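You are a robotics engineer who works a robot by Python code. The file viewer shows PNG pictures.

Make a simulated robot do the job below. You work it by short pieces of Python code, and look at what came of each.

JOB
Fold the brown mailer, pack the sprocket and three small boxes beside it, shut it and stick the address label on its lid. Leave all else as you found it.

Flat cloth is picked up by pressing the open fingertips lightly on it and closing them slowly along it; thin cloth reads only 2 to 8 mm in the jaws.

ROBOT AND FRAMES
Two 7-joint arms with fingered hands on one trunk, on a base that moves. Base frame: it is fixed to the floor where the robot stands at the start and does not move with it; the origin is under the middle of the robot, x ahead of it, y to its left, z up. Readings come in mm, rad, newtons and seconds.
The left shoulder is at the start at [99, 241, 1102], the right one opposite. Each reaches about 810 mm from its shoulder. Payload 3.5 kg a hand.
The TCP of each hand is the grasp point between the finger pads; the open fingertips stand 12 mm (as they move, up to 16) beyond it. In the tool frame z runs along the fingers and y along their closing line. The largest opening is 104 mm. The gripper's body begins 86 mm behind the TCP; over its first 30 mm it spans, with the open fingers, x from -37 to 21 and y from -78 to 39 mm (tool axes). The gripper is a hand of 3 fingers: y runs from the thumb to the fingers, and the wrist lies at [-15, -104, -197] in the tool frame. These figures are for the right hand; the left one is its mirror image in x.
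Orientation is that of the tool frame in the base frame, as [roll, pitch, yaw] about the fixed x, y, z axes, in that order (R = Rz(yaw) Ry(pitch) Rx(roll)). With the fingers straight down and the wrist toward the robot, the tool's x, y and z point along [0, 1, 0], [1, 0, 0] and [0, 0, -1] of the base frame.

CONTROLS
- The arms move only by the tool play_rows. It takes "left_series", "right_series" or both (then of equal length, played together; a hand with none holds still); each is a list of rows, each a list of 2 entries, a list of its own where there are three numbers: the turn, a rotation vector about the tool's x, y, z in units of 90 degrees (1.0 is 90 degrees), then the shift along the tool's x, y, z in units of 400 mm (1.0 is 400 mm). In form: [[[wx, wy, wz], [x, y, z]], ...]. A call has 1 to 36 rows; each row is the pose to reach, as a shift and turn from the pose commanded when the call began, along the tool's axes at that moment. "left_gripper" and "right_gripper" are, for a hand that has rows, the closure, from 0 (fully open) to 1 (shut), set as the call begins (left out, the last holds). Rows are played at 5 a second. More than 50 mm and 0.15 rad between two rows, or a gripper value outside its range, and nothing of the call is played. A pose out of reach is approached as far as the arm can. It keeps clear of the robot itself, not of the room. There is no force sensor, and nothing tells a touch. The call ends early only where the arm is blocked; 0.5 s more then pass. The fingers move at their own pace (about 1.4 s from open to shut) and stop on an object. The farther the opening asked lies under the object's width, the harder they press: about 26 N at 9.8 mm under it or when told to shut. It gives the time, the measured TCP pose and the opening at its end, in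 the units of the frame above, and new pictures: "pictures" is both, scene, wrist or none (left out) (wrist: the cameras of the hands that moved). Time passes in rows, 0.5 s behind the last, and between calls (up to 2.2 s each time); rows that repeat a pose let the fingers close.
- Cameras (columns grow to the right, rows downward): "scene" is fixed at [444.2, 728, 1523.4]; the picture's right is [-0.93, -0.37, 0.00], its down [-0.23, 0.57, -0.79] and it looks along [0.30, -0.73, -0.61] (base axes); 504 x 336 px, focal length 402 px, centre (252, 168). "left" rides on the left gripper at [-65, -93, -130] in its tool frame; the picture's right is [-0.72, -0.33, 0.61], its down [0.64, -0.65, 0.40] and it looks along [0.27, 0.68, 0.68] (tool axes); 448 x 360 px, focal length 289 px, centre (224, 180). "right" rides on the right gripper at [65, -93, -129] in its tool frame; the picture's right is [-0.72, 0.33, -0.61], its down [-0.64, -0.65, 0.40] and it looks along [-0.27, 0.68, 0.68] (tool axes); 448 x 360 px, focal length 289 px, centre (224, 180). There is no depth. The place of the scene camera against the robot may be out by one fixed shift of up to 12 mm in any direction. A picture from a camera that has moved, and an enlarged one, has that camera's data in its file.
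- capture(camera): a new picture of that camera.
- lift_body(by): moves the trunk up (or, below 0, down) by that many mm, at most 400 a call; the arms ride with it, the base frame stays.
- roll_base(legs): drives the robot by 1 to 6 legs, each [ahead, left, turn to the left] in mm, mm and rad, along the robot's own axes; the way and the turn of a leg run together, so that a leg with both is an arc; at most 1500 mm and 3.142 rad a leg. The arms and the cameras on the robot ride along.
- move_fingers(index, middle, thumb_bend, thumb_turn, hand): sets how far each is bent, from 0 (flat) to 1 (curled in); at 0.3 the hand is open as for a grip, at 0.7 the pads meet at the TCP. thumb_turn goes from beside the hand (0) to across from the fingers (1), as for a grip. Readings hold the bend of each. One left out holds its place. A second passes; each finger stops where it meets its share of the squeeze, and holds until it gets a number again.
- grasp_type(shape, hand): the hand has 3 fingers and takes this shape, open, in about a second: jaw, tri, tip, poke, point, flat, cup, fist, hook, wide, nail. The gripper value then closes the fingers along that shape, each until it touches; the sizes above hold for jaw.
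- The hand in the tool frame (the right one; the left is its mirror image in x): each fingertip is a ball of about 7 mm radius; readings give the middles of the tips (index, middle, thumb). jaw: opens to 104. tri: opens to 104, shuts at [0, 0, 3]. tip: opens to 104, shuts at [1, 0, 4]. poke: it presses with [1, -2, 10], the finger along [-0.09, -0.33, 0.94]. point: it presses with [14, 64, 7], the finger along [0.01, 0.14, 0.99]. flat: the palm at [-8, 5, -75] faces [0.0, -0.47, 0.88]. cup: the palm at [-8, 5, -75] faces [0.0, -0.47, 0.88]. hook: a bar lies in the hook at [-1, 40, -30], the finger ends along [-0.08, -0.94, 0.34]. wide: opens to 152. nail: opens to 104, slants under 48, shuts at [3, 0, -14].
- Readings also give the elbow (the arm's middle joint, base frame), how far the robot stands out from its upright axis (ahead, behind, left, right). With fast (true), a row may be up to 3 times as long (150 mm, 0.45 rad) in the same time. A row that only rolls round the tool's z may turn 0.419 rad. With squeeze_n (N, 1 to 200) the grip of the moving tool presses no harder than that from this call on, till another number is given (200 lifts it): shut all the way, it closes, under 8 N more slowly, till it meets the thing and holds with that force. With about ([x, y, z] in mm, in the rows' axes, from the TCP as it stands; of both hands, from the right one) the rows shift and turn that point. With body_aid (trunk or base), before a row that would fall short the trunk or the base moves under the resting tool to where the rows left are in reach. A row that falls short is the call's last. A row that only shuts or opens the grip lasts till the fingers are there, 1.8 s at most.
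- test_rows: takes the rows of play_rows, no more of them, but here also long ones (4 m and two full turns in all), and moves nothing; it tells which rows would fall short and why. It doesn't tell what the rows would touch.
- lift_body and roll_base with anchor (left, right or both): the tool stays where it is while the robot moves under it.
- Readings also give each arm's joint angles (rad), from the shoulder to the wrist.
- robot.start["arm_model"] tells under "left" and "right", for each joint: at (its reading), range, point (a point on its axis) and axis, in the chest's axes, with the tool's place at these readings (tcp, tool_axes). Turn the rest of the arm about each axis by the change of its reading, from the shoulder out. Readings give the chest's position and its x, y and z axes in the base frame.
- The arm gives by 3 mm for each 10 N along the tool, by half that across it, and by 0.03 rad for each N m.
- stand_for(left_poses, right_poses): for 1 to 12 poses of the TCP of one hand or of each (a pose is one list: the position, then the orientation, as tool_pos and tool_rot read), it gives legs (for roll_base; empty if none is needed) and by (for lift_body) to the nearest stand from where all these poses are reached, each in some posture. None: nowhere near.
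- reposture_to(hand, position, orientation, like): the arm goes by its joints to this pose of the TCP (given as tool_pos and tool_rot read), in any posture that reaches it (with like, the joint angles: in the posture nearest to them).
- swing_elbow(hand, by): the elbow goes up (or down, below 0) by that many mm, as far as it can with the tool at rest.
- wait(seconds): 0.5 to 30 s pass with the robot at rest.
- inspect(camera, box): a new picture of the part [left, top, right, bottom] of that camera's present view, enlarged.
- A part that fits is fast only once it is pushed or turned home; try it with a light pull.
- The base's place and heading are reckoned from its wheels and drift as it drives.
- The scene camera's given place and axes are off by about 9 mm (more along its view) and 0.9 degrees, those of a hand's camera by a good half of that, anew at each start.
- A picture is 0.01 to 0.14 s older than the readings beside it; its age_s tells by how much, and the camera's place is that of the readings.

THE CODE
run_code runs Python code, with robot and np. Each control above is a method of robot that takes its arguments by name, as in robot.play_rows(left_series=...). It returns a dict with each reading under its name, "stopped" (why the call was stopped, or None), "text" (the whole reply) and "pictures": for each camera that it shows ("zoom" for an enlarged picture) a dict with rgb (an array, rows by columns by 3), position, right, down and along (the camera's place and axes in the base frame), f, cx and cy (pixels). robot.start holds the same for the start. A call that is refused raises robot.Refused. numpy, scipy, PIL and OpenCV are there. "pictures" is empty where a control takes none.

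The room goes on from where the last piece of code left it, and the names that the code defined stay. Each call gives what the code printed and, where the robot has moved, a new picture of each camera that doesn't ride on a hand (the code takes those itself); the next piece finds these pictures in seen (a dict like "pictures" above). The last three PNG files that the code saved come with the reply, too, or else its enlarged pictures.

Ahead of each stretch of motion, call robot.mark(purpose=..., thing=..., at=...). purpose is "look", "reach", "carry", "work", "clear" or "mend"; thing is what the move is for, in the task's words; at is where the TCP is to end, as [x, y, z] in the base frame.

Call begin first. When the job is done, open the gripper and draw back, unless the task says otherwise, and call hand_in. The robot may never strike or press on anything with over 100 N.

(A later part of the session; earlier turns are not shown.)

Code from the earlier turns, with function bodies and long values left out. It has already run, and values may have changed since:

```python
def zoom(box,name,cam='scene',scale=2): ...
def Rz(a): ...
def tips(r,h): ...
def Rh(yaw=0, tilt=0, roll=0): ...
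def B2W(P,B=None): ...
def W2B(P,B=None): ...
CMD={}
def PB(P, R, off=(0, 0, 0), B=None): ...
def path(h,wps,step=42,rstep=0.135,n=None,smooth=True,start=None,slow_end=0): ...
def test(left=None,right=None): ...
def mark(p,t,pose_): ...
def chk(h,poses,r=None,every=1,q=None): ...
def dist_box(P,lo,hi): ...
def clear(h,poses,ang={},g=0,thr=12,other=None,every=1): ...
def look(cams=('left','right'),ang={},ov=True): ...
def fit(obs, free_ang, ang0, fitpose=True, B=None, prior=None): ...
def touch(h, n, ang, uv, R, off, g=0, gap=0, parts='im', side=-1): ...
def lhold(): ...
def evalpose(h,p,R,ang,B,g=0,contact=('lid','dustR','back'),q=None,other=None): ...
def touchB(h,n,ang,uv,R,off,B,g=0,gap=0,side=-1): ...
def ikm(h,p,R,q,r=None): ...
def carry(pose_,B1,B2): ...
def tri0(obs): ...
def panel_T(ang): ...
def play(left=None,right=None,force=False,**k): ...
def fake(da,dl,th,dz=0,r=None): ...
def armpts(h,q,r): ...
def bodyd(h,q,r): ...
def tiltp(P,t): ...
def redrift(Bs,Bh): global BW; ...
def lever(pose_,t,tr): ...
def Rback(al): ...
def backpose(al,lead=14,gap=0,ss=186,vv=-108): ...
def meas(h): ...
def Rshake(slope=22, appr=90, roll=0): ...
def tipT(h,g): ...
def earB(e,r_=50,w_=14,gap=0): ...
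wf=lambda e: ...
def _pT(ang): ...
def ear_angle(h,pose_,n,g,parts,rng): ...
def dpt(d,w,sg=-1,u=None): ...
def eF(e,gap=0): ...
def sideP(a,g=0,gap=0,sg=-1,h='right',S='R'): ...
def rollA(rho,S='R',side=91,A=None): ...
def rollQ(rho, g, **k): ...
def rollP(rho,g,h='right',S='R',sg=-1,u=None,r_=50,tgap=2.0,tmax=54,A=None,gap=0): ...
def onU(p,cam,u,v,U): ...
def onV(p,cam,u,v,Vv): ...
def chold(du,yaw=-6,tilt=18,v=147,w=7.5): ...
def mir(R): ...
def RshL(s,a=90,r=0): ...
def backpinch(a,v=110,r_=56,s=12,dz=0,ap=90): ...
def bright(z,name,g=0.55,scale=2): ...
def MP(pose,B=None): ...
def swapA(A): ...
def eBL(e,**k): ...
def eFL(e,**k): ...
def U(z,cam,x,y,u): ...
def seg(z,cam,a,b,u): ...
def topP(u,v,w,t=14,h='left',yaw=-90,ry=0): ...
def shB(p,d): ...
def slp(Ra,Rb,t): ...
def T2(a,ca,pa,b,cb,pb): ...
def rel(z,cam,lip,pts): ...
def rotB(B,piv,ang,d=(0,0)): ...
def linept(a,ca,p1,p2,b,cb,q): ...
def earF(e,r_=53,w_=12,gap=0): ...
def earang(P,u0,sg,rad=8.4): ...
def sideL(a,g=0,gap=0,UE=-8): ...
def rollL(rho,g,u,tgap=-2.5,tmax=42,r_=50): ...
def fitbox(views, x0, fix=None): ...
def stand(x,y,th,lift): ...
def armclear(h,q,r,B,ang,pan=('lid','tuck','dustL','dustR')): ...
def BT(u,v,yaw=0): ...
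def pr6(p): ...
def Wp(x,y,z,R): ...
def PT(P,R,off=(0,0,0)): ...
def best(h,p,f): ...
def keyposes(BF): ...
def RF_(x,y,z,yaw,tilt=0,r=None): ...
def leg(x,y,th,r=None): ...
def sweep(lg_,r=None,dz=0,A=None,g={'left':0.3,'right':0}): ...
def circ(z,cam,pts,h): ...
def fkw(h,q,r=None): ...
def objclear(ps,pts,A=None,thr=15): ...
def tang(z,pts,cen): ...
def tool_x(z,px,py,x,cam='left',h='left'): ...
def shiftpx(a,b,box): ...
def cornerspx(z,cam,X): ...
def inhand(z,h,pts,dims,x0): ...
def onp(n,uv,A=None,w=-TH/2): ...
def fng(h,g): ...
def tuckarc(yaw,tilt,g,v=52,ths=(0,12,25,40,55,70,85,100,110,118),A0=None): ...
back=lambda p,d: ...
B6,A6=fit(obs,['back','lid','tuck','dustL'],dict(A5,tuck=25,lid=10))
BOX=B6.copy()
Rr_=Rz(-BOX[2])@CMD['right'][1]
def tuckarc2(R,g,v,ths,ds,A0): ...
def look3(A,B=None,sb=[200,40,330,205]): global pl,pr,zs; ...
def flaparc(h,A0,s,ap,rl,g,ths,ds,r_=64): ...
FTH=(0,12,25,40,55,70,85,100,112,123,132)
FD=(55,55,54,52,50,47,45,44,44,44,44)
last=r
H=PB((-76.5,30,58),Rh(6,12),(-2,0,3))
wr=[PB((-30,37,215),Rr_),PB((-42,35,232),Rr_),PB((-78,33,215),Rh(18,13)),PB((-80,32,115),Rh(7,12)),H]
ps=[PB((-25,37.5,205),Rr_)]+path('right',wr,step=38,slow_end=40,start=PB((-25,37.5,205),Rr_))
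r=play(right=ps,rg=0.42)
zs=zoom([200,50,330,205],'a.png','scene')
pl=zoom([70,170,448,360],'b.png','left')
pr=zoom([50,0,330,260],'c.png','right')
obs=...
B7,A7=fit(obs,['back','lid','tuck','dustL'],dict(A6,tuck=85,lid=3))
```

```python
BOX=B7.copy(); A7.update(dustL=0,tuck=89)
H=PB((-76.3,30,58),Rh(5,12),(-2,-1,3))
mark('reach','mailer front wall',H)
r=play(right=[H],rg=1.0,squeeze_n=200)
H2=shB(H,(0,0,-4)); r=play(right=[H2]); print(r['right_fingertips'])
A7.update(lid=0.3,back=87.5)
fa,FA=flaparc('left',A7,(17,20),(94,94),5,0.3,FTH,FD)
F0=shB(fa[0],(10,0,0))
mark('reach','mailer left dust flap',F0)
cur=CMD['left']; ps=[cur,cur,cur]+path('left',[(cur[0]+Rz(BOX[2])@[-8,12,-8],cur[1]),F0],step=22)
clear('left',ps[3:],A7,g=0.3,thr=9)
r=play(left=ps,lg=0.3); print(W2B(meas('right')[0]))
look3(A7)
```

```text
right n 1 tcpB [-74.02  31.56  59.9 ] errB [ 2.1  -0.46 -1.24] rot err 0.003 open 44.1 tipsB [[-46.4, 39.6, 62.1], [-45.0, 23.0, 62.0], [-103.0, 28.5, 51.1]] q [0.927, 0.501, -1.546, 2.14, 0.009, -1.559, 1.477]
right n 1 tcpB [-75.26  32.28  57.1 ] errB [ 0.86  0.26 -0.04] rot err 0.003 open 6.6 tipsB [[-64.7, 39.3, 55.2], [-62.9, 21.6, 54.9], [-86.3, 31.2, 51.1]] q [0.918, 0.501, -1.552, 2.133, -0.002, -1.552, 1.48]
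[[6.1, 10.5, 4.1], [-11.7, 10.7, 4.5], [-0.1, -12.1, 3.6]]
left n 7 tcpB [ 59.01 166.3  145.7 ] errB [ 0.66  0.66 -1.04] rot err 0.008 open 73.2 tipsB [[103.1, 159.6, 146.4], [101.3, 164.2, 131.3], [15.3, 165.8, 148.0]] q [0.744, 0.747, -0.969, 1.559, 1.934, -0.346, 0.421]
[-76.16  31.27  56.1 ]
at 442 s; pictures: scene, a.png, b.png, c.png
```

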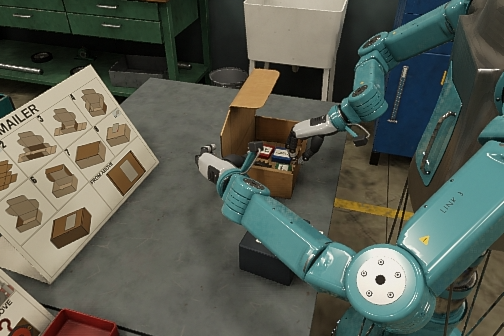

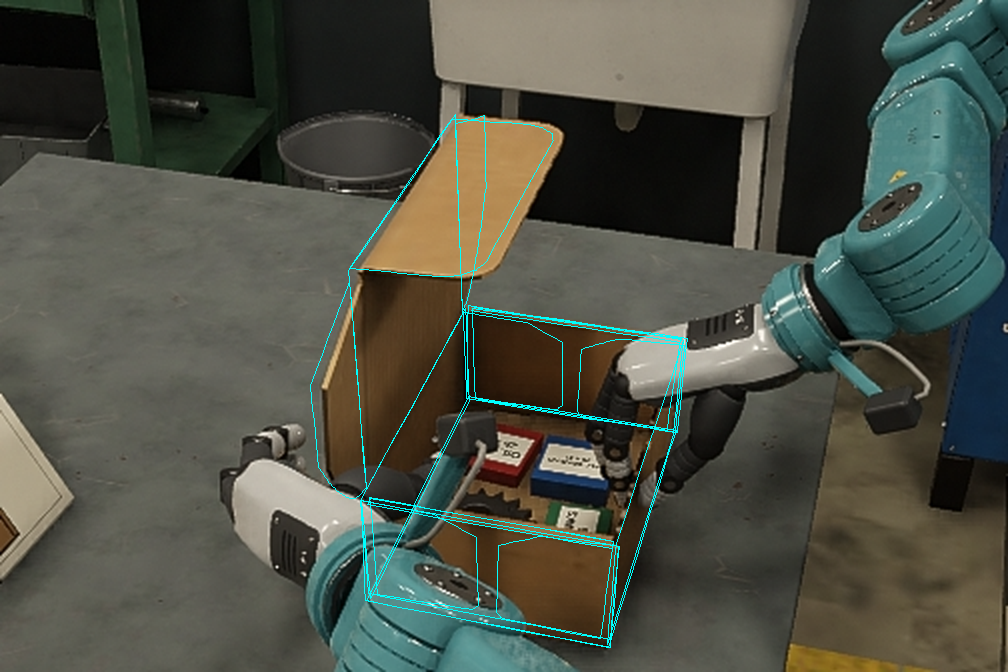

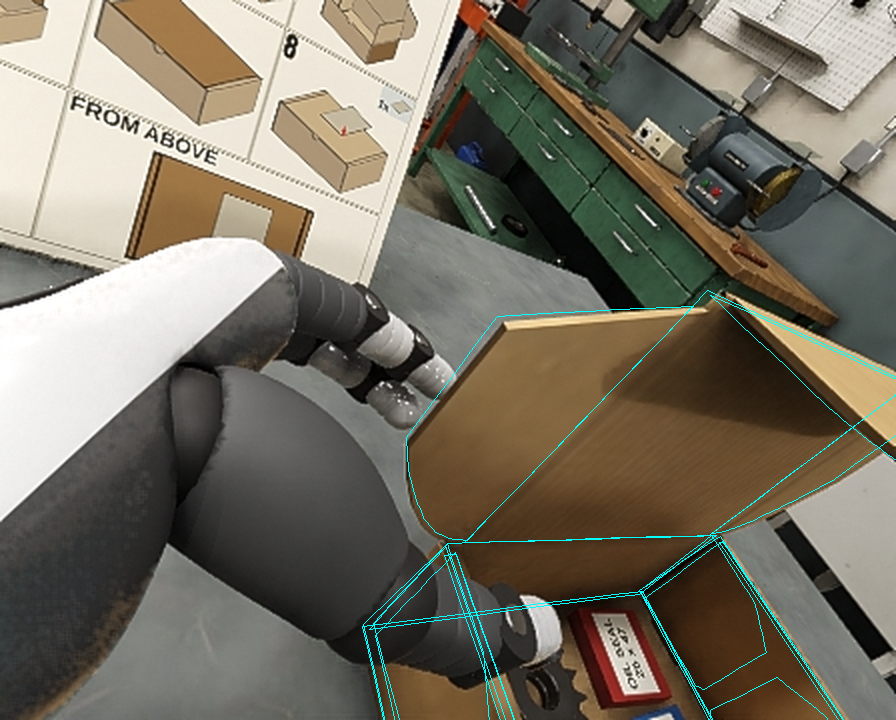

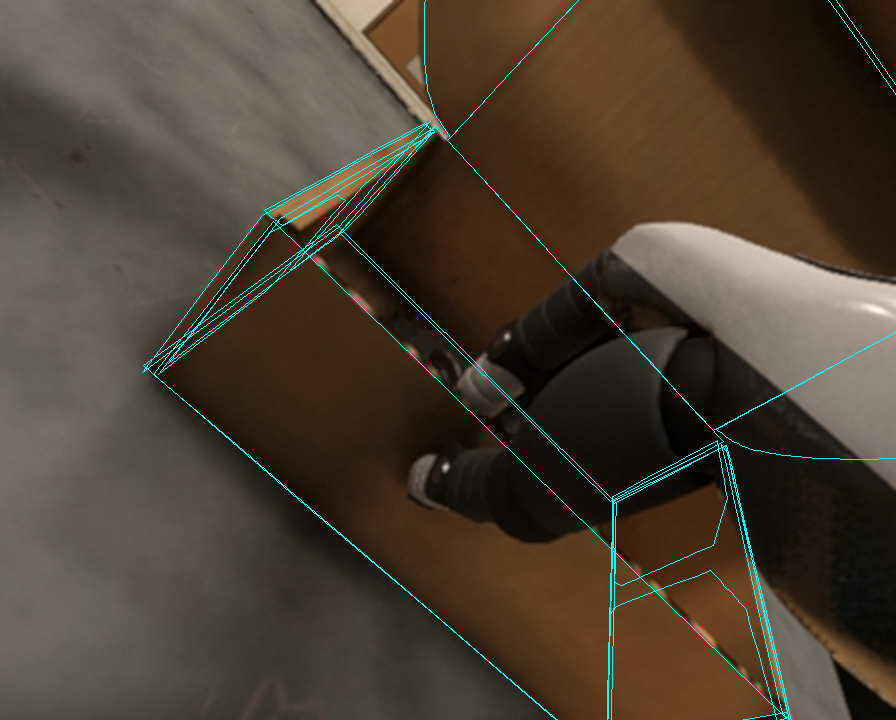

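```python
A7.update(back=88,lid=2.5)
fa,FA=flaparc('left',A7,(17,20),(94,94),5,0.3,FTH,FD)
H3=shB(H,(0,0,-9))
mark('work','mailer left dust flap',fa[-1])
psL=[shB(fa[0],(3,0,0))]+fa[1:6]
r=play(left=psL,right=[H3]*len(psL)); print(r['right_fingertips'])
look3(FA[5])
```

```text
left n 6 tcpB [ -3.87 139.27 145.4 ] errB [ 0.56  2.89 -1.43] rot err 0.003 open 72.4 tipsB [[40.2, 132.3, 146.2], [38.4, 137.0, 130.0], [-47.6, 138.9, 147.4]] q [0.717, 0.846, -1.103, 1.841, 1.182, -0.195, 1.19]
right n 6 tcpB [-74.84  31.44  55.1 ] errB [ 1.28 -0.58  2.96] rot err 0.002 open 0.1 tipsB [[-68.4, 37.0, 52.0], [-66.6, 21.8, 53.4], [-79.9, 31.1, 52.3]] q [0.913, 0.497, -1.553, 2.122, -0.009, -1.543, 1.482]
[[5.0, 6.1, 4.5], [-10.3, 6.9, 3.2], [0.1, -5.5, 1.7]]
at 443 s; pictures: scene, a.png, b.png, c.png
```

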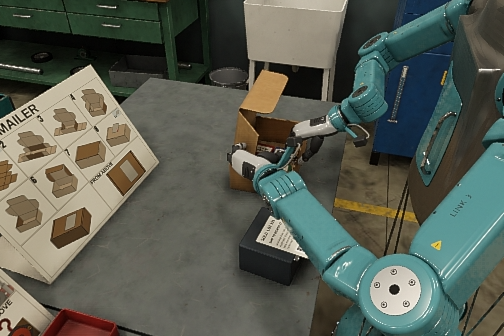

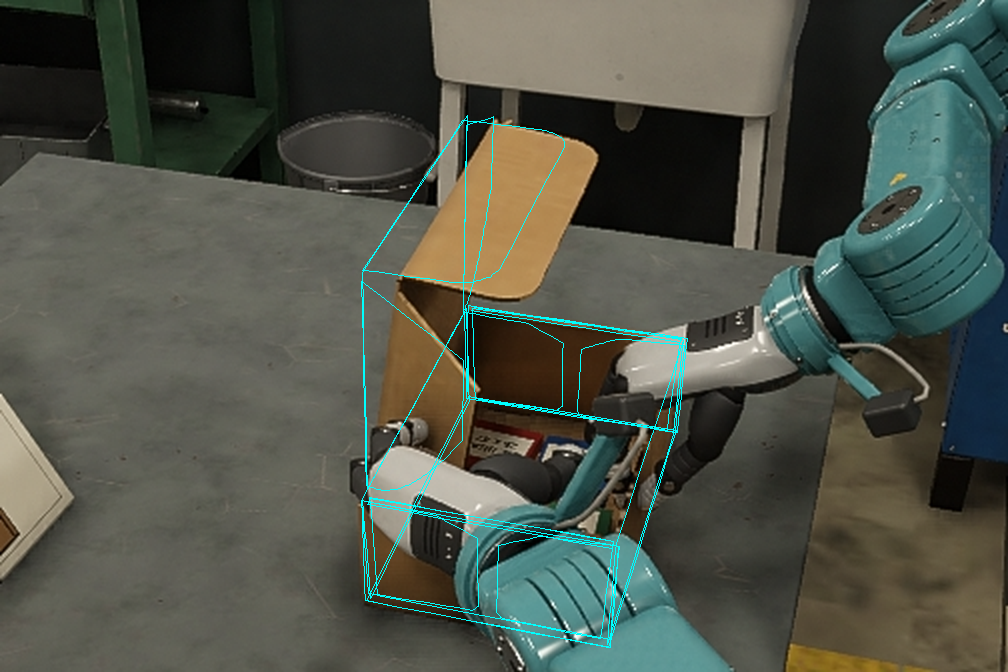

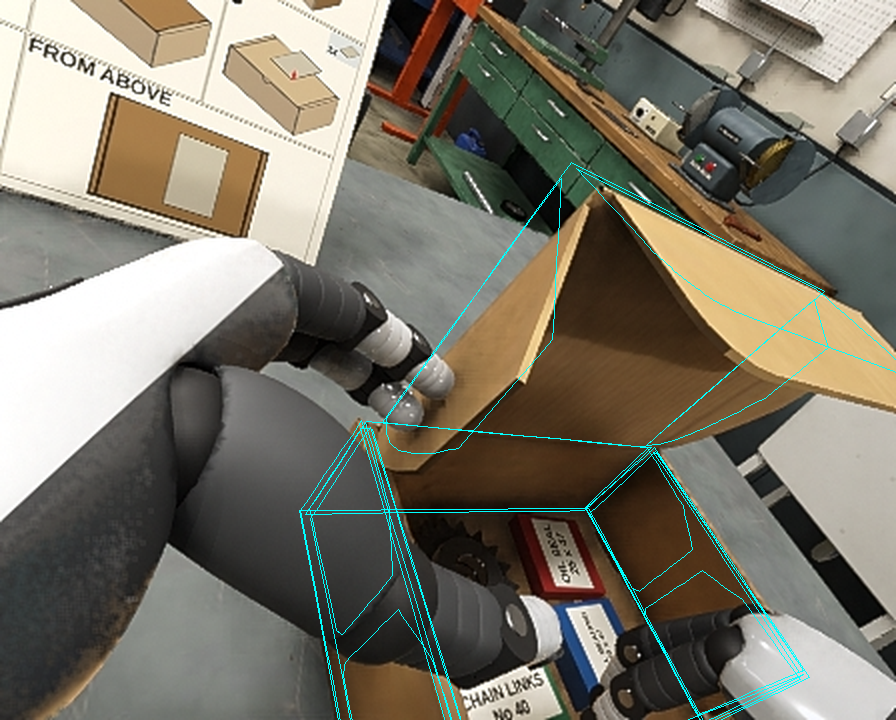

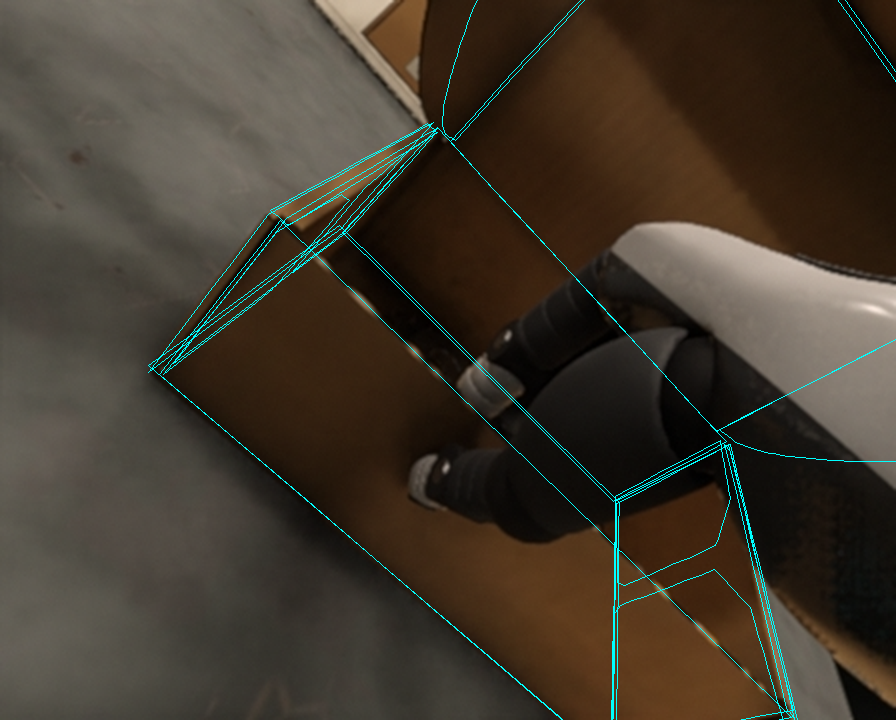

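```python
obs=[(pl,'left',603,189,'lid',(301.5,106,-1.3)),(pl,'left',523,381,'dustL',(271,175,-1.3)),(pl,'left',417,470,'dustL',(218.5,175,-1.3)),(pl,'left',727,356,'tuck',(370,90,-1.3)),
(zs,'scene',399,279,'lid',(301.5,106,-1.3)),(zs,'scene',478,391,'dustL',(271,175,-1.3)),(zs,'scene',494,121,'lid',(301.5,-106,-2.7)),(zs,'scene',598,155,'tuck',(373,-80,-2.7))]
_,A8=fit(obs,['back','lid','tuck','dustL'],dict(A7,lid=10,dustL=55),fitpose=False)
T=panel_T(A8); print((W2B(tips(last,'left'))-T['dustL'][1])@T['dustL'][0]-[154,106,0])
```

```text
B [712.27 -98.61   5.66 852.8 ] in table frame [55.75 80.34  0.  ] 0.18248581723093782 {'back': 89.9, 'lid': 7.8, 'tuck': 85.4, 'dustL': 59.4} res [-2.1   1.92 -1.03  0.06  0.87  0.34  3.62  0.4  -1.09  0.42 -0.68 -1.    0.45 -0.26 -0.1   0.44]
[[ 74.33  36.41 -10.43]
 [ 58.53  42.18 -12.37]
 [ 87.21 114.5   28.16]]
at 443 s; pictures: none, as the robot has not moved
```

```python
def flap2(h,specs,s=19,ap=94,rl=5,g=0.3,r_=64):
    out=[];As=[]; n='dustL' if h=='left' else 'dustR'; sg=1 if h=='left' else -1
    for th,d,bk,ld in specs:
        A=dict(A8,back=bk,lid=ld); A[n]=th; R=RshL(s,ap,rl) if h=='left' else Rshake(s,ap,rl)
        out.append(touch(h,n,A,(154+r_,sg*(106+d)),R,fng(h,g),g=g)); As.append(A)
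    return out,As
fa,FA=flap2('left',[(78,41,90,6),(93,42,90,3.5),(107,43,89,1.5),(119,44,88,0),(128,44,87.5,0)])
print([np.round(W2B(p[0])).tolist() for p in fa]); clear('left',fa,FA,g=0.3,thr=18,other=([meas('right')],1.0))
r=play(left=fa)
look3(FA[-1])
```

```text
[[-10.0, 129.0, 143.0], [-12.0, 119.0, 145.0], [-10.0, 108.0, 147.0], [-5.0, 98.0, 149.0], [-1.0, 92.0, 149.0]]
l 0 ['dustL/i -0']
l 1 ['dustL/i -0']
l 2 ['dustL/i -0']
l 3 ['dustL/i -0']
l 4 ['dustL/i -0']
left n 5 tcpB [ -2.83  91.93 148.3 ] errB [-1.9   0.36 -0.6 ] rot err 0.004 open 72.0 tipsB [[38.0, 84.5, 149.2], [39.4, 89.9, 132.8], [-46.6, 91.4, 150.3]] q [0.625, 0.67, -0.953, 1.834, 0.925, -0.363, 1.325]
at 445 s; pictures: scene, a.png, b.png, c.png
```

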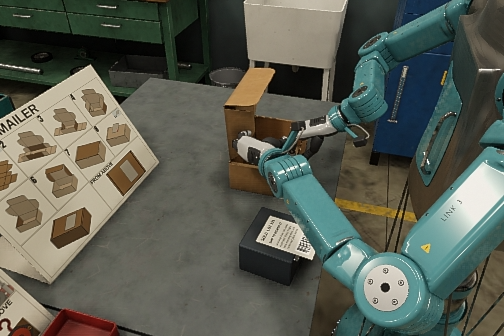

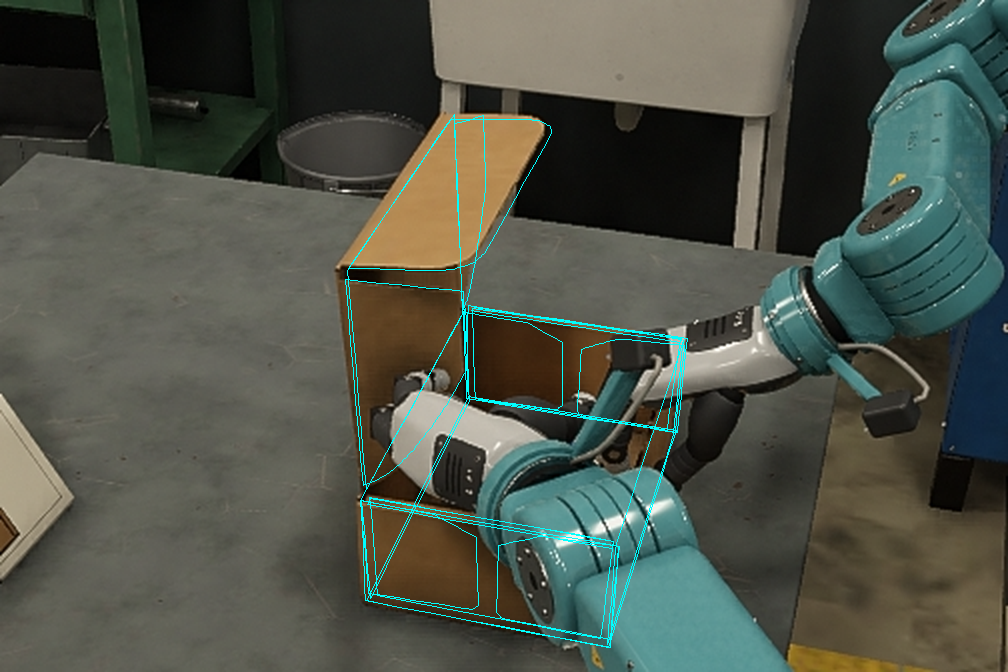

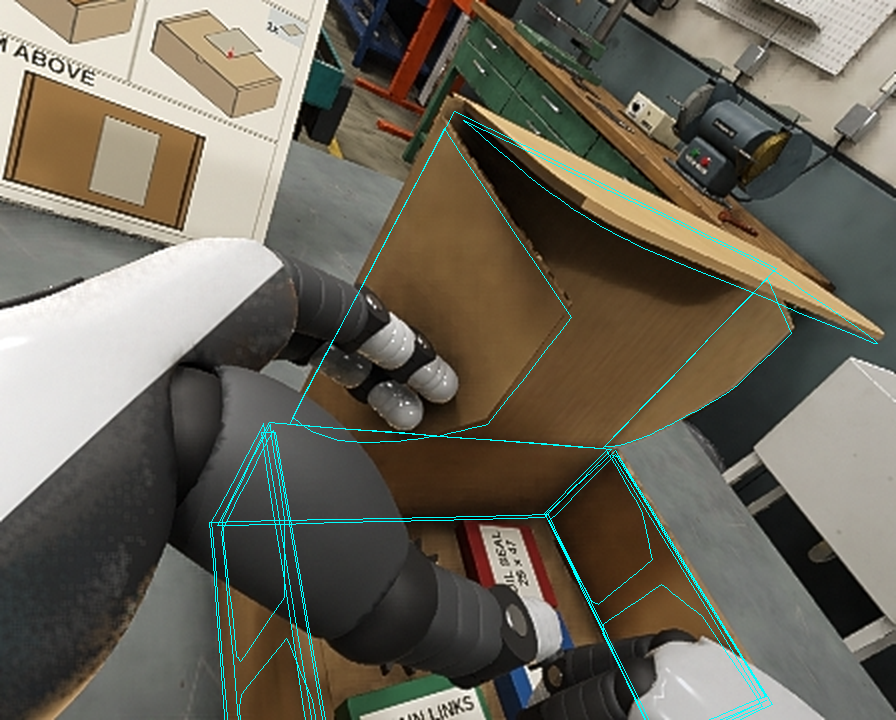

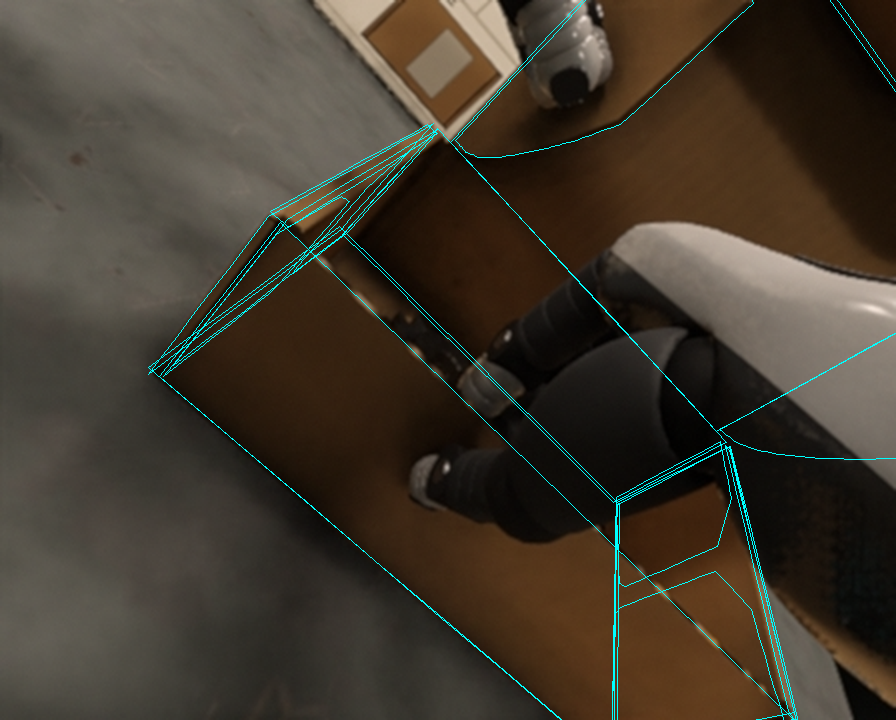

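```python
A9=dict(A8,back=87,lid=0,dustL=91,tuck=86)
HL=PB((-76.3,-28,58),Rh(-6,12),(2,-1,3)); print(best('left',HL,last))
ret,_=flap2('left',[(115,44,88,0),(100,44,88,0),(85,44,88,0)])
RL0=CMD['left'][1]
wl=[(B2W([-45,135,160]),slp(RL0,HL[1],0.3)),(B2W([-78,40,135]),slp(RL0,HL[1],0.85)),shB(HL,(-2,5,50)),HL]
faR,FAR=flaparc('right',A9,(17,20),(94,94),5,0.3,FTH,FD); FR0=shB(faR[0],(9,0,0))
RR0=CMD['right'][1]
wr=[shB(H,(-2,-3,48)),(B2W([-60,-120,140]),slp(RR0,FR0[1],0.45)),(B2W([15,-215,158]),slp(RR0,FR0[1],0.92)),shB(FR0,(2,-38,10)),FR0]
pR=path('right',wr); pL=ret+path('left',wl,start=ret[-1],slow_end=30); print(len(pL),len(pR))
n=max(len(pR)+2,len(pL)); pR=[shB(H,(0,0,-4))]*2+path('right',wr,n=n-2); pL=ret+path('left',wl,start=ret[-1],n=n-3,slow_end=30)
test(left=pL,right=pR); clear('left',pL[3:],A9,g=0.35,thr=20,other=(pR[3:],0.3)); clear('right',pR[2:],A9,g=0.3,thr=15)
chk('left',pL,every=4); chk('right',pR+faR,every=4);
```

```text
(np.float64(0.3384847030147902), np.float64(273.27045519538297), array([ 1.07, -0.06, -1.69,  1.66,  0.14, -1.64,  1.66]))
15 13
TEST 15 15 every row is in reach
left fingertips at the last pose, as now bent (base frame): [[682.0, -142.0, 919.0], [682.0, -125.0, 919.0], [597.0, -136.0, 902.0]]
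right fingertips at the last pose, as now bent (base frame): [[793.0, -252.0, 1003.0], [792.0, -258.0, 987.0], [782.0, -257.0, 999.0]]
l 0 ['dustL/i 11']
l 1 ['dustL/i 16']
r 12 ['dustR/m 9']
0 tcp [ -5. 102. 149.] wrist [-97. 297. 207.] elb [-285.  504.  219.] q [ 0.62  0.71 -0.96  1.85  0.97 -0.34  1.3 ] m0.67 j4 
4 tcp [-36. 134. 159.] wrist [-134.  309.  257.] elb [-306.  528.  227.] q [ 0.54  0.8  -0.83  2.1   0.71 -0.66  1.4 ] m0.41 j4 
8 tcp [-67.  96. 150.] wrist [-186.  205.  306.] elb [-257.  456.  206.] q [ 0.7   0.53 -1.02  2.27  0.26 -1.37  1.4 ] m0.24 j4 
12 tcp [-78. -24. 113.] wrist [-219.    7.  284.] elb [-215.  277.  212.] q [ 0.86 -0.06 -1.38  1.79 -0.07 -1.77  1.31] m0.24 j6 
14 tcp [-76. -30.  61.] wrist [-217.   -0.  232.] elb [-239.  276.  191.] q [ 0.76 -0.07 -1.4   1.66 -0.17 -1.63  1.32] m0.33 j2 
0 tcp [-76.  32.  57.] wrist [-217.    4.  228.] elb [-244. -274.  224.] q [ 0.86  0.5  -1.5   2.13 -0.03 -1.54  1.44] m0.39 j4 
4 tcp [-76.  -6. 125.] wrist [-208.  -68.  294.] elb [-276. -335.  244.] q [ 0.8   0.73 -1.19  2.35  0.21 -1.42  1.37] m0.16 j4 
8 tcp [ -51. -144.  145.] wrist [-161. -284.  280.] elb [-380. -441.  357.] q [ 0.74  1.35 -1.07  2.1   1.15 -0.38  0.98] m0.41 j4 
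12 tcp [  24. -215.  158.] wrist [ -70. -407.  224.] elb [-347. -390.  258.] q [ 0.49  0.94 -0.42  1.34  2.19 -0.93 -0.01] m0.67 j5 
16 tcp [  39. -166.  147.] wrist [ -53. -363.  200.] elb [-332. -334.  204.] q [ 0.44  0.66 -0.17  1.32  1.87 -1.06  0.13] m0.95 j6 
20 tcp [   1. -137.  149.] wrist [ -91. -332.  207.] elb [-370. -325.  182.] q [ 0.27  0.61 -0.05  1.59  1.71 -1.03  0.28] m0.92 j4 
24 tcp [ -1. -95. 149.] wrist [ -93. -290.  211.] elb [-370. -310.  172.] q [ 0.26  0.56 -0.1   1.69  1.57 -0.98  0.39] m0.82 j4 
25 tcp [  2. -89. 149.] wrist [ -90. -283.  211.] elb [-366. -307.  171.] q [ 0.27  0.55 -0.12  1.69  1.55 -0.98  0.4 ] m0.82 j4
at 445 s; pictures: scene
```

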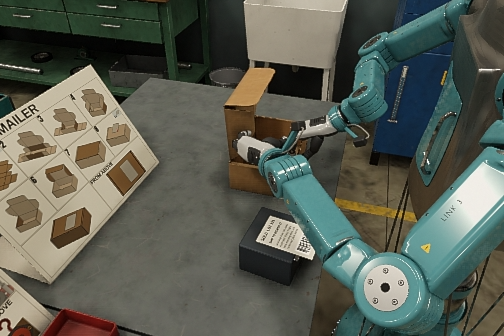

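```python
r=robot.wait(seconds=1.5); last=r
ret,_=flap2('left',[(116,44,88,0),(102,44,88,0),(88,44,88,0),(74,46,88,0)])
mark('clear','mailer left dust flap',ret[-1])
r=play(left=ret)
look3(A9)
```

```text
left n 4 tcpB [ -3.31 132.68 146.6 ] errB [-1.02 -0.72 -2.  ] rot err 0.000 open 73.9 tipsB [[40.2, 125.8, 148.2], [38.9, 130.5, 131.2], [-47.0, 132.3, 148.6]] q [0.724, 0.833, -1.094, 1.843, 1.131, -0.222, 1.237]
at 448 s; pictures: scene, a.png, b.png, c.png
```

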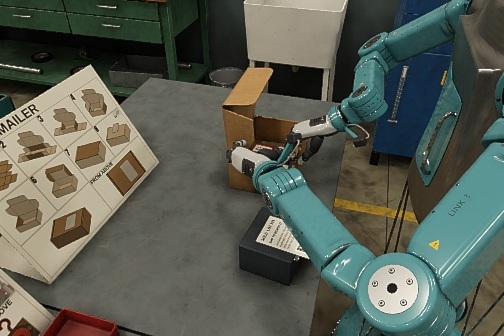

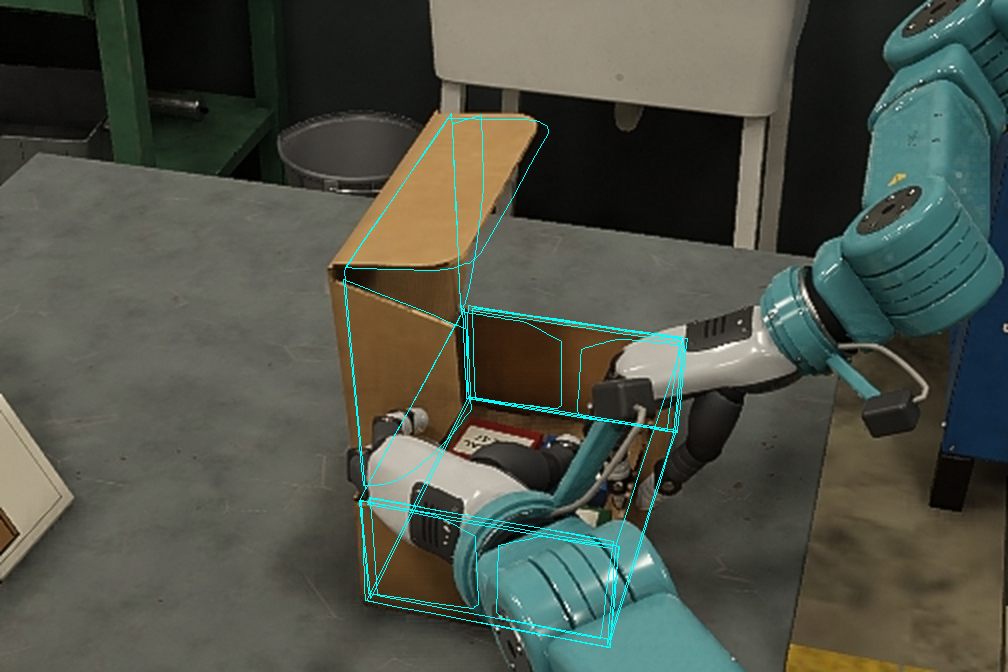

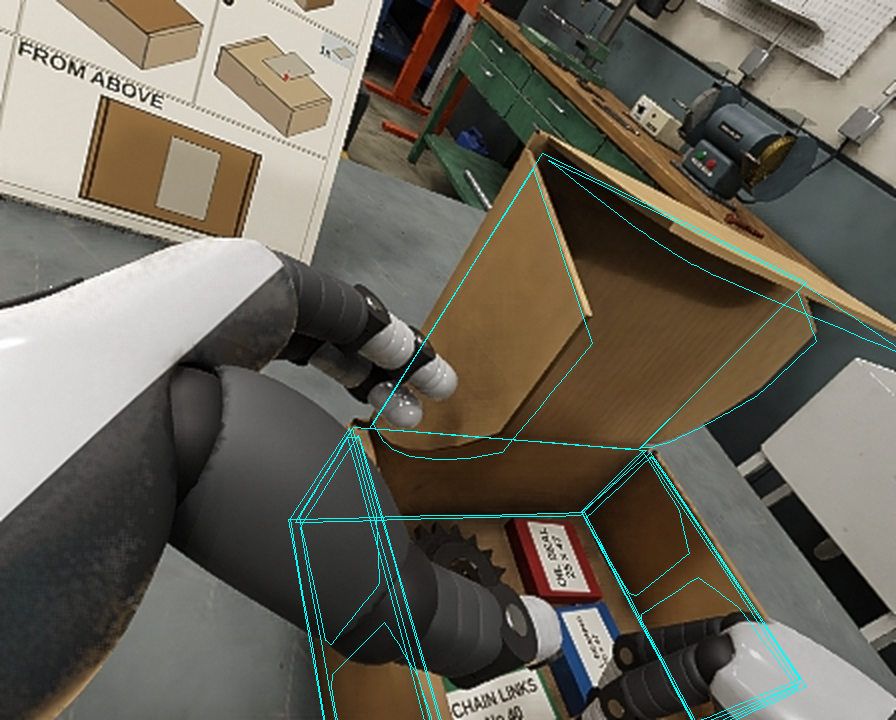

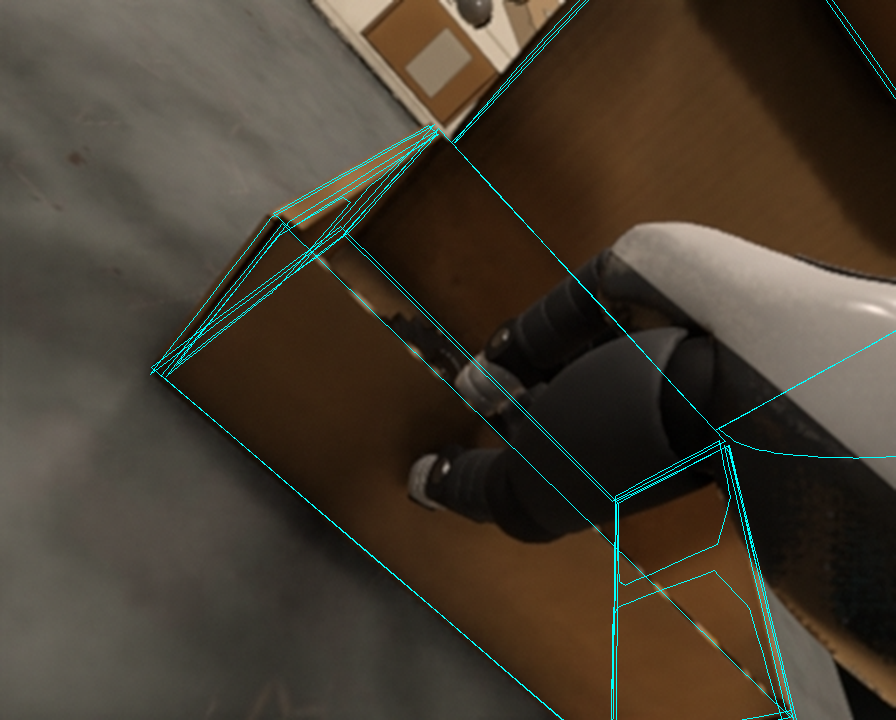

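```python
obs=[(pl,'left',537,132,'lid',(301.5,106,-1.3)),(pl,'left',589,317,'dustL',(271,175,-1.3)),(pl,'left',501,433,'dustL',(218.5,175,-1.3)),(pl,'left',670,227,'tuck',(370,90,-1.3)),(pl,'left',351,420,'sideL',(77.5,197,-2.7)),(pl,'left',586,513,'base',(75,-110)),
(zs,'scene',329,265,'lid',(301.5,106,-1.3)),(zs,'scene',455,324,'dustL',(271,175,-1.3)),(zs,'scene',438,112,'lid',(301.5,-106,-2.7)),(zs,'scene',537,123,'tuck',(373,-80,-2.7)),(zs,'scene',364,602,'base',(77.5,121,-2.7)),
(pr,'right',156,366,'base',(-77.5,121,-2.7)),(pr,'right',277,213,'sideL',(-77.5,197,-2.7))]
B9,A9=fit(obs,['back','lid','tuck','dustL'],A9); print(W2B([B9[0],B9[1],B9[3]]),B9[2]-BOX[2])
```

```text
B [ 714.9  -101.16    5.02  852.8 ] in table frame [58.12 77.56  0.  ] -0.45857465486497606 {'back': 87.6, 'lid': -3.4, 'tuck': 86.8, 'dustL': 89.9} res [ 0.02  3.76 -0.76  0.29  0.24  0.18  4.42  3.62 -0.64  1.36 -4.29  0.51 -0.89 -0.01 -1.28 -1.12  0.1  -0.83 -0.14 -0.33 -2.49 -0.72 -0.72  0.5  -0.12 -0.33]
[ 2.36 -2.79  0.  ] -0.6410604720959139
at 448 s; pictures: none, as the robot has not moved
```

```python
BOX=(BOX+B9)/2; A9.update(back=86,lid=-1.5)
HL=PB((-76.3,-28,58),Rh(-5,12),(2,-1,3))
wl=[(B2W([-45,135,158]),slp(RL0,HL[1],0.3)),(B2W([-78,40,135]),slp(RL0,HL[1],0.85)),shB(HL,(-1,4,50)),HL]
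faR,FAR=flaparc('right',A9,(17,20),(94,94),5,0.3,FTH,FD); FR0=shB(faR[0],(9,0,0))
Hc=CMD['right']
wr=[shB(Hc,(-2,-3,57)),(B2W([-60,-120,140]),slp(RR0,FR0[1],0.45)),(B2W([18,-218,158]),slp(RR0,FR0[1],0.92)),shB(FR0,(2,-38,10)),FR0]
n=16; pR=[shB(Hc,(0,0,3))]*2+path('right',wr,n=n-2); pL=[CMD['left']]*2+path('left',wl,n=n-2,slow_end=30)
test(left=pL,right=pR); clear('left',pL[2:],A9,g=0.35,thr=18,other=(pR[2:],0.3)); clear('right',pR[2:],A9,g=0.3,thr=15)
mark('reach','mailer right dust flap',FR0)
r=play(left=pL,right=pR,lg=0.42,rg=0.3)
look3(A9)
```

```text
TEST 16 16 every row is in reach
left fingertips at the last pose, as now bent (base frame): [[683.0, -143.0, 919.0], [683.0, -126.0, 919.0], [598.0, -137.0, 902.0]]
right fingertips at the last pose, as now bent (base frame): [[798.0, -253.0, 1003.0], [797.0, -259.0, 987.0], [787.0, -258.0, 999.0]]
l 0 ['dustL/i 14']
l 1 ['dustL/i 18']
r 13 ['dustR/i 9']
left n 16 tcpB [-77.28 -31.77  60.8 ] errB [-1.16 -1.74 -0.34] rot err 0.004 open 60.3 tipsB [[-41.0, -41.2, 65.0], [-40.3, -24.3, 64.8], [-114.1, -29.0, 49.7]] q [0.888, -0.072, -1.522, 1.639, -0.051, -1.655, 1.471]
right n 16 tcpB [  63.4  -164.43  148.  ] errB [0.38 1.21 2.11] rot err 0.006 open 73.7 tipsB [[105.8, -156.5, 148.8], [105.5, -161.2, 132.4], [18.5, -163.5, 150.8]] q [0.756, 0.885, -0.836, 1.194, 2.47, -0.805, -0.136]
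at 452 s; pictures: scene, a.png, b.png, c.png
```

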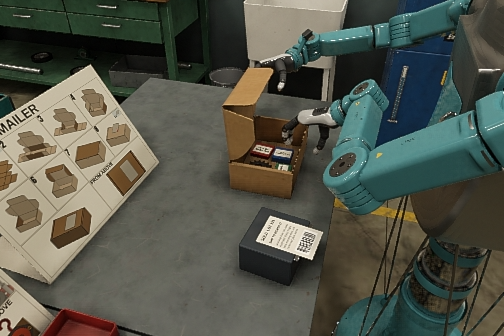

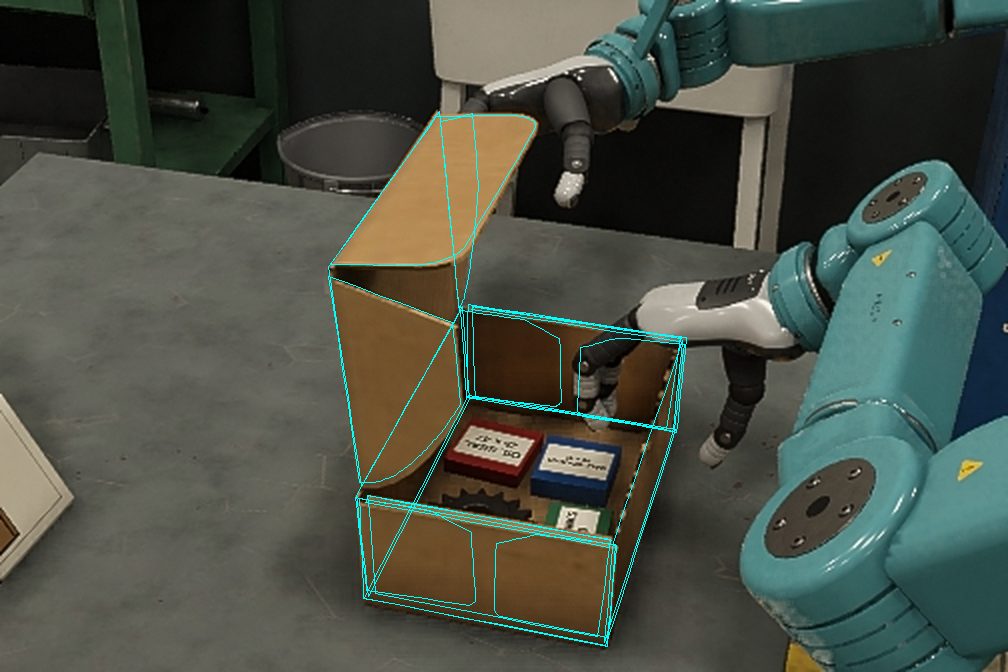

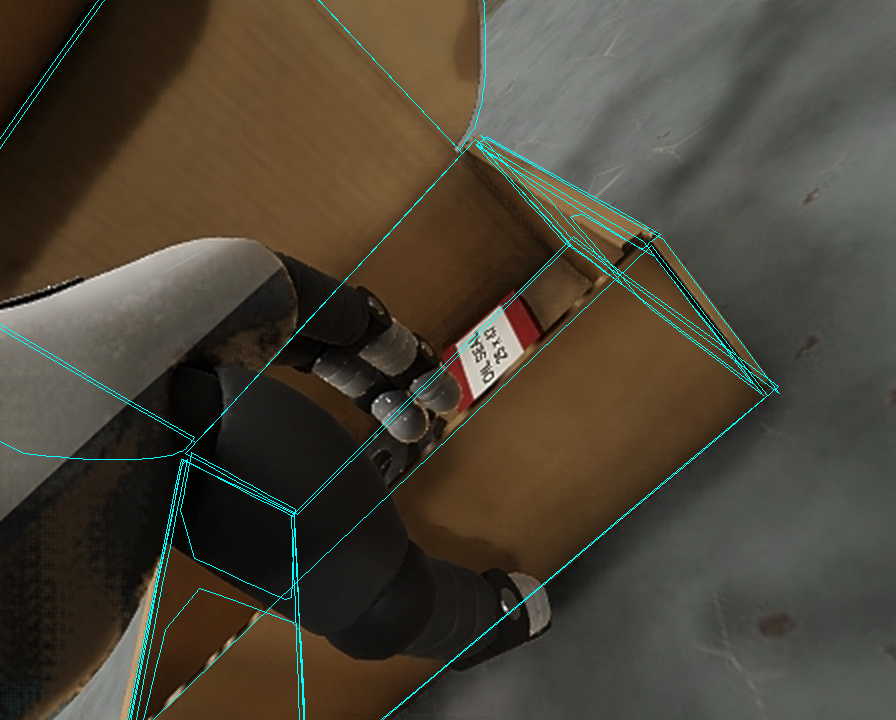

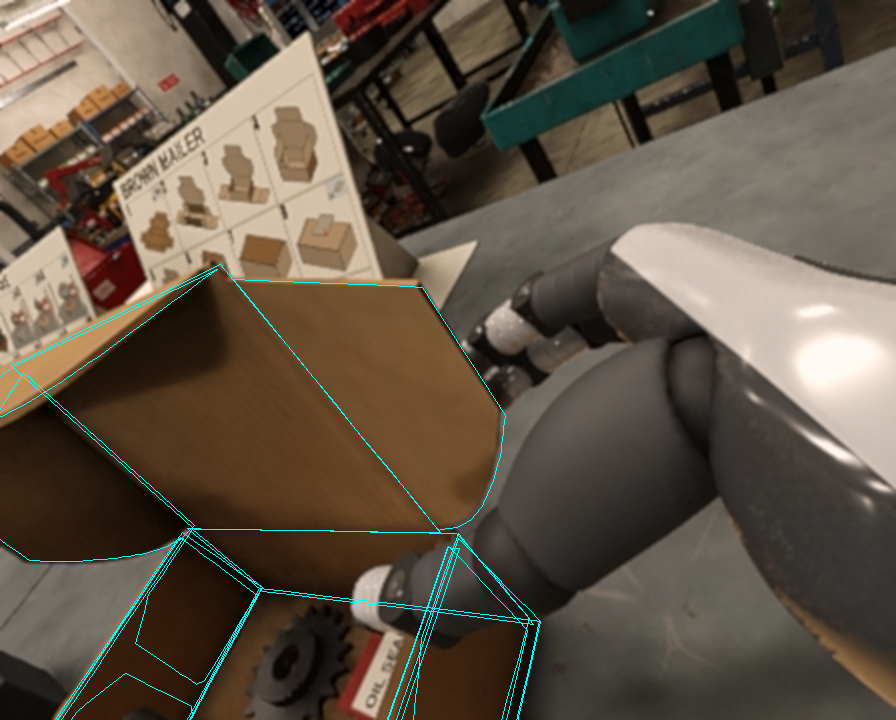

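```python
mark('reach','mailer front wall',HL)
r=play(left=[HL],lg=1.0,squeeze_n=200); print(r['left_fingertips'])
A8=dict(A9)
faR,FAR=flap2('right',[(0,55,87,0),(8,55,90,3.5),(20,53,90,7),(38,49,90,8),(58,45,90,7.5),(78,42,90,6),(93,42,90,3.5),(107,43,89,1.5),(119,44,88,0),(128,44,87.5,0)])
HL3=shB(HL,(0,0,-5))
clear('right',faR,FAR,g=0.3,thr=18,other=([HL3],1.0),every=3)
mark('work','mailer right dust flap',faR[-1])
r=play(left=[HL3]*len(faR),right=faR); print(r['left_fingertips'])
look3(FAR[-1])
```

```text
left n 1 tcpB [-75.84 -30.4   59.1 ] errB [ 0.28 -0.37 -2.04] rot err 0.005 open 0.0 tipsB [[-69.5, -38.0, 55.3], [-69.0, -19.5, 56.3], [-81.8, -30.9, 55.3]] q [0.888, -0.07, -1.52, 1.641, -0.051, -1.655, 1.471]
[[-7.0, 6.0, 5.2], [11.4, 5.2, 4.0], [-1.0, -6.6, 2.5]]
r 0 ['dustR/m -0']
r 3 ['dustR/i -0']
r 6 ['dustR/i -0']
r 9 ['dustR/i -0']
left n 10 tcpB [-75.24 -32.56  58.9 ] errB [ 0.88 -2.54  2.76] rot err 0.010 open 0.0 tipsB [[-69.4, -39.2, 55.9], [-68.7, -23.8, 56.0], [-80.8, -32.4, 54.8]] q [0.885, -0.068, -1.522, 1.641, -0.058, -1.649, 1.475]
right n 10 tcpB [  0.19 -94.85 149.  ] errB [ 1.12 -3.27  0.1 ] rot err 0.005 open 70.8 tipsB [[41.3, -87.7, 150.2], [42.3, -93.0, 133.5], [-44.7, -93.5, 152.0]] q [0.621, 1.035, -0.908, 1.688, 2.342, -0.431, 0.051]
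[[-6.1, 5.6, 4.3], [9.3, 5.1, 4.0], [-0.3, -6.3, 2.8]]
at 458 s; pictures: scene, a.png, b.png, c.png
```

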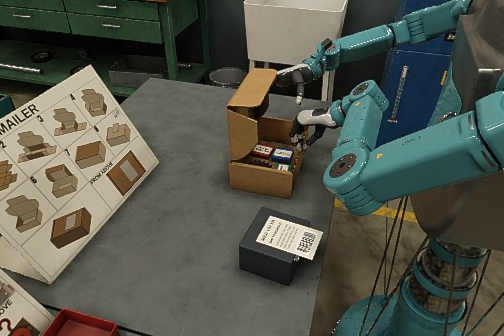

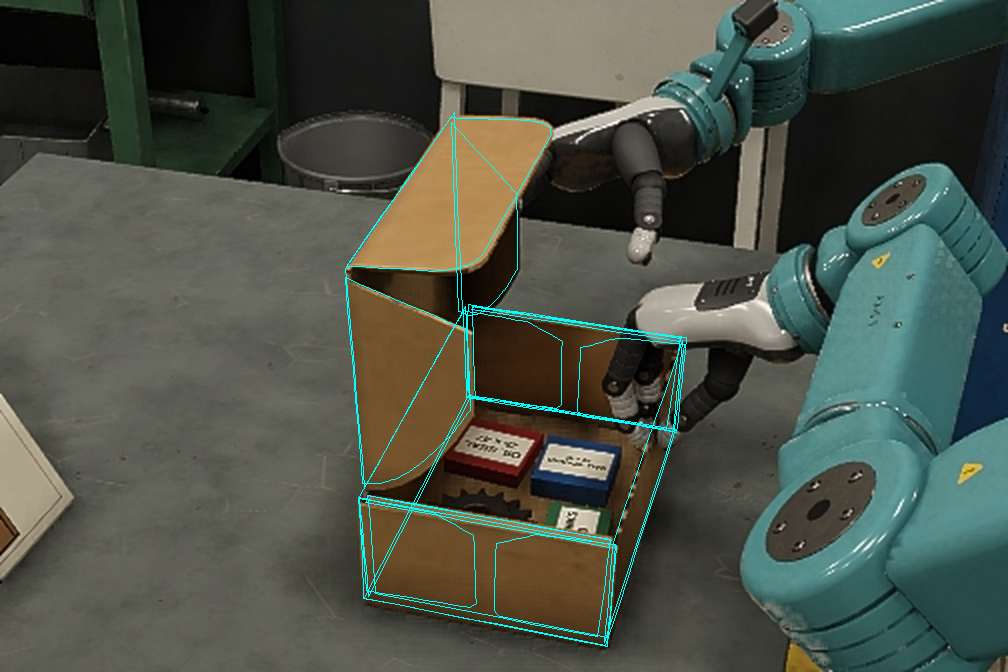

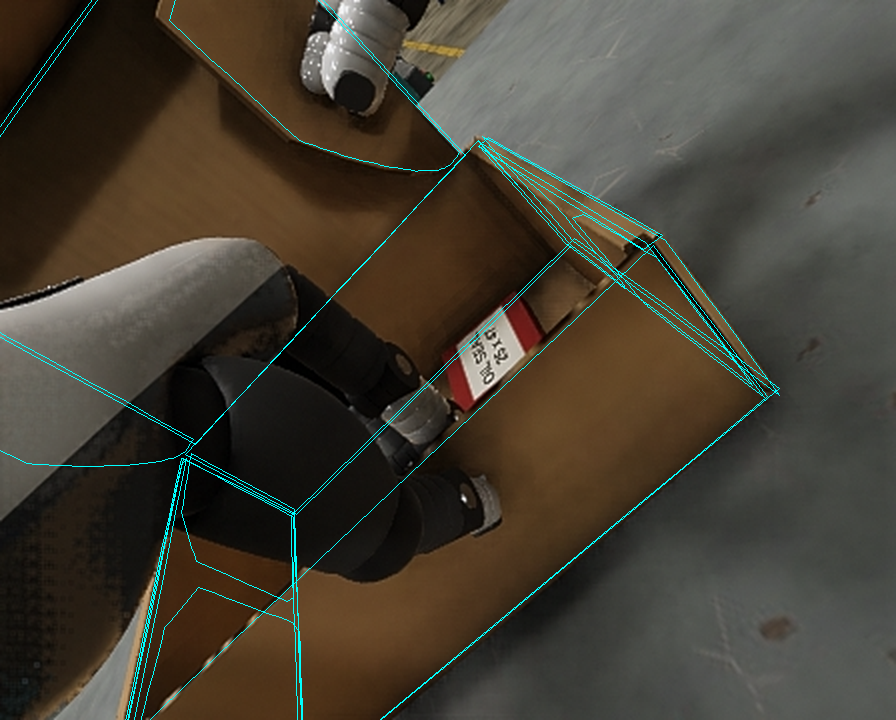

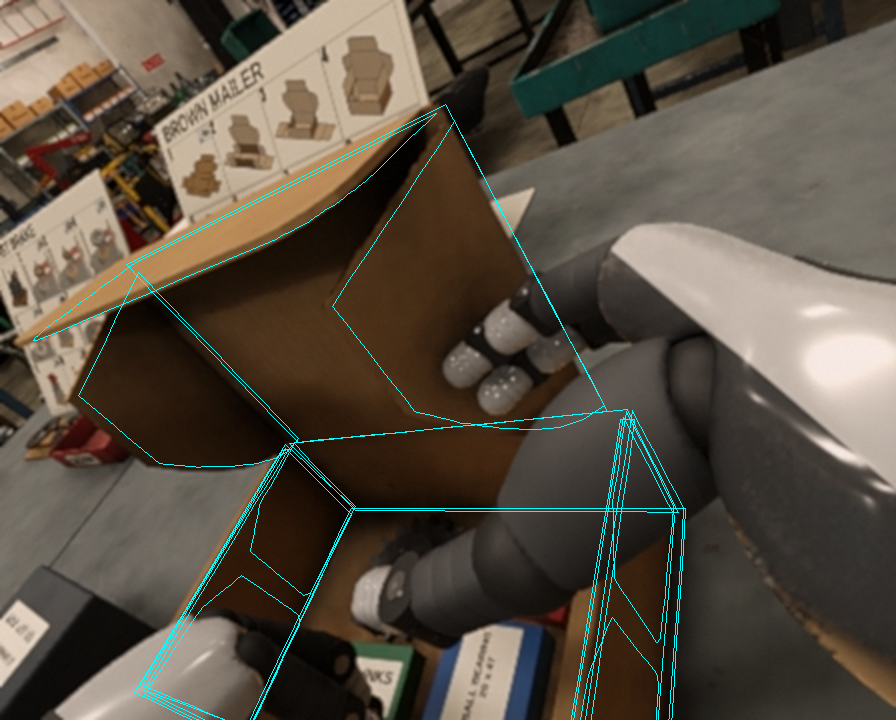

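```python
r=robot.wait(seconds=1.3); last=r
ret,_=flap2('right',[(116,44,88,0),(102,44,88,0),(88,44,88,0),(74,46,88,0)])
mark('clear','mailer right dust flap',ret[-1])
r=play(right=ret)
A10=dict(A9,dustR=91,back=87.5,lid=-0.5); look3(A10)
```

```text
right n 4 tcpB [  -2.45 -131.76  148.9 ] errB [-0.16  1.65  0.3 ] rot err 0.003 open 72.6 tipsB [[41.1, -124.0, 149.4], [39.7, -129.8, 133.5], [-47.3, -130.6, 151.8]] q [0.571, 1.075, -0.829, 1.62, 2.457, -0.545, -0.066]
at 460 s; pictures: scene, a.png, b.png, c.png
```

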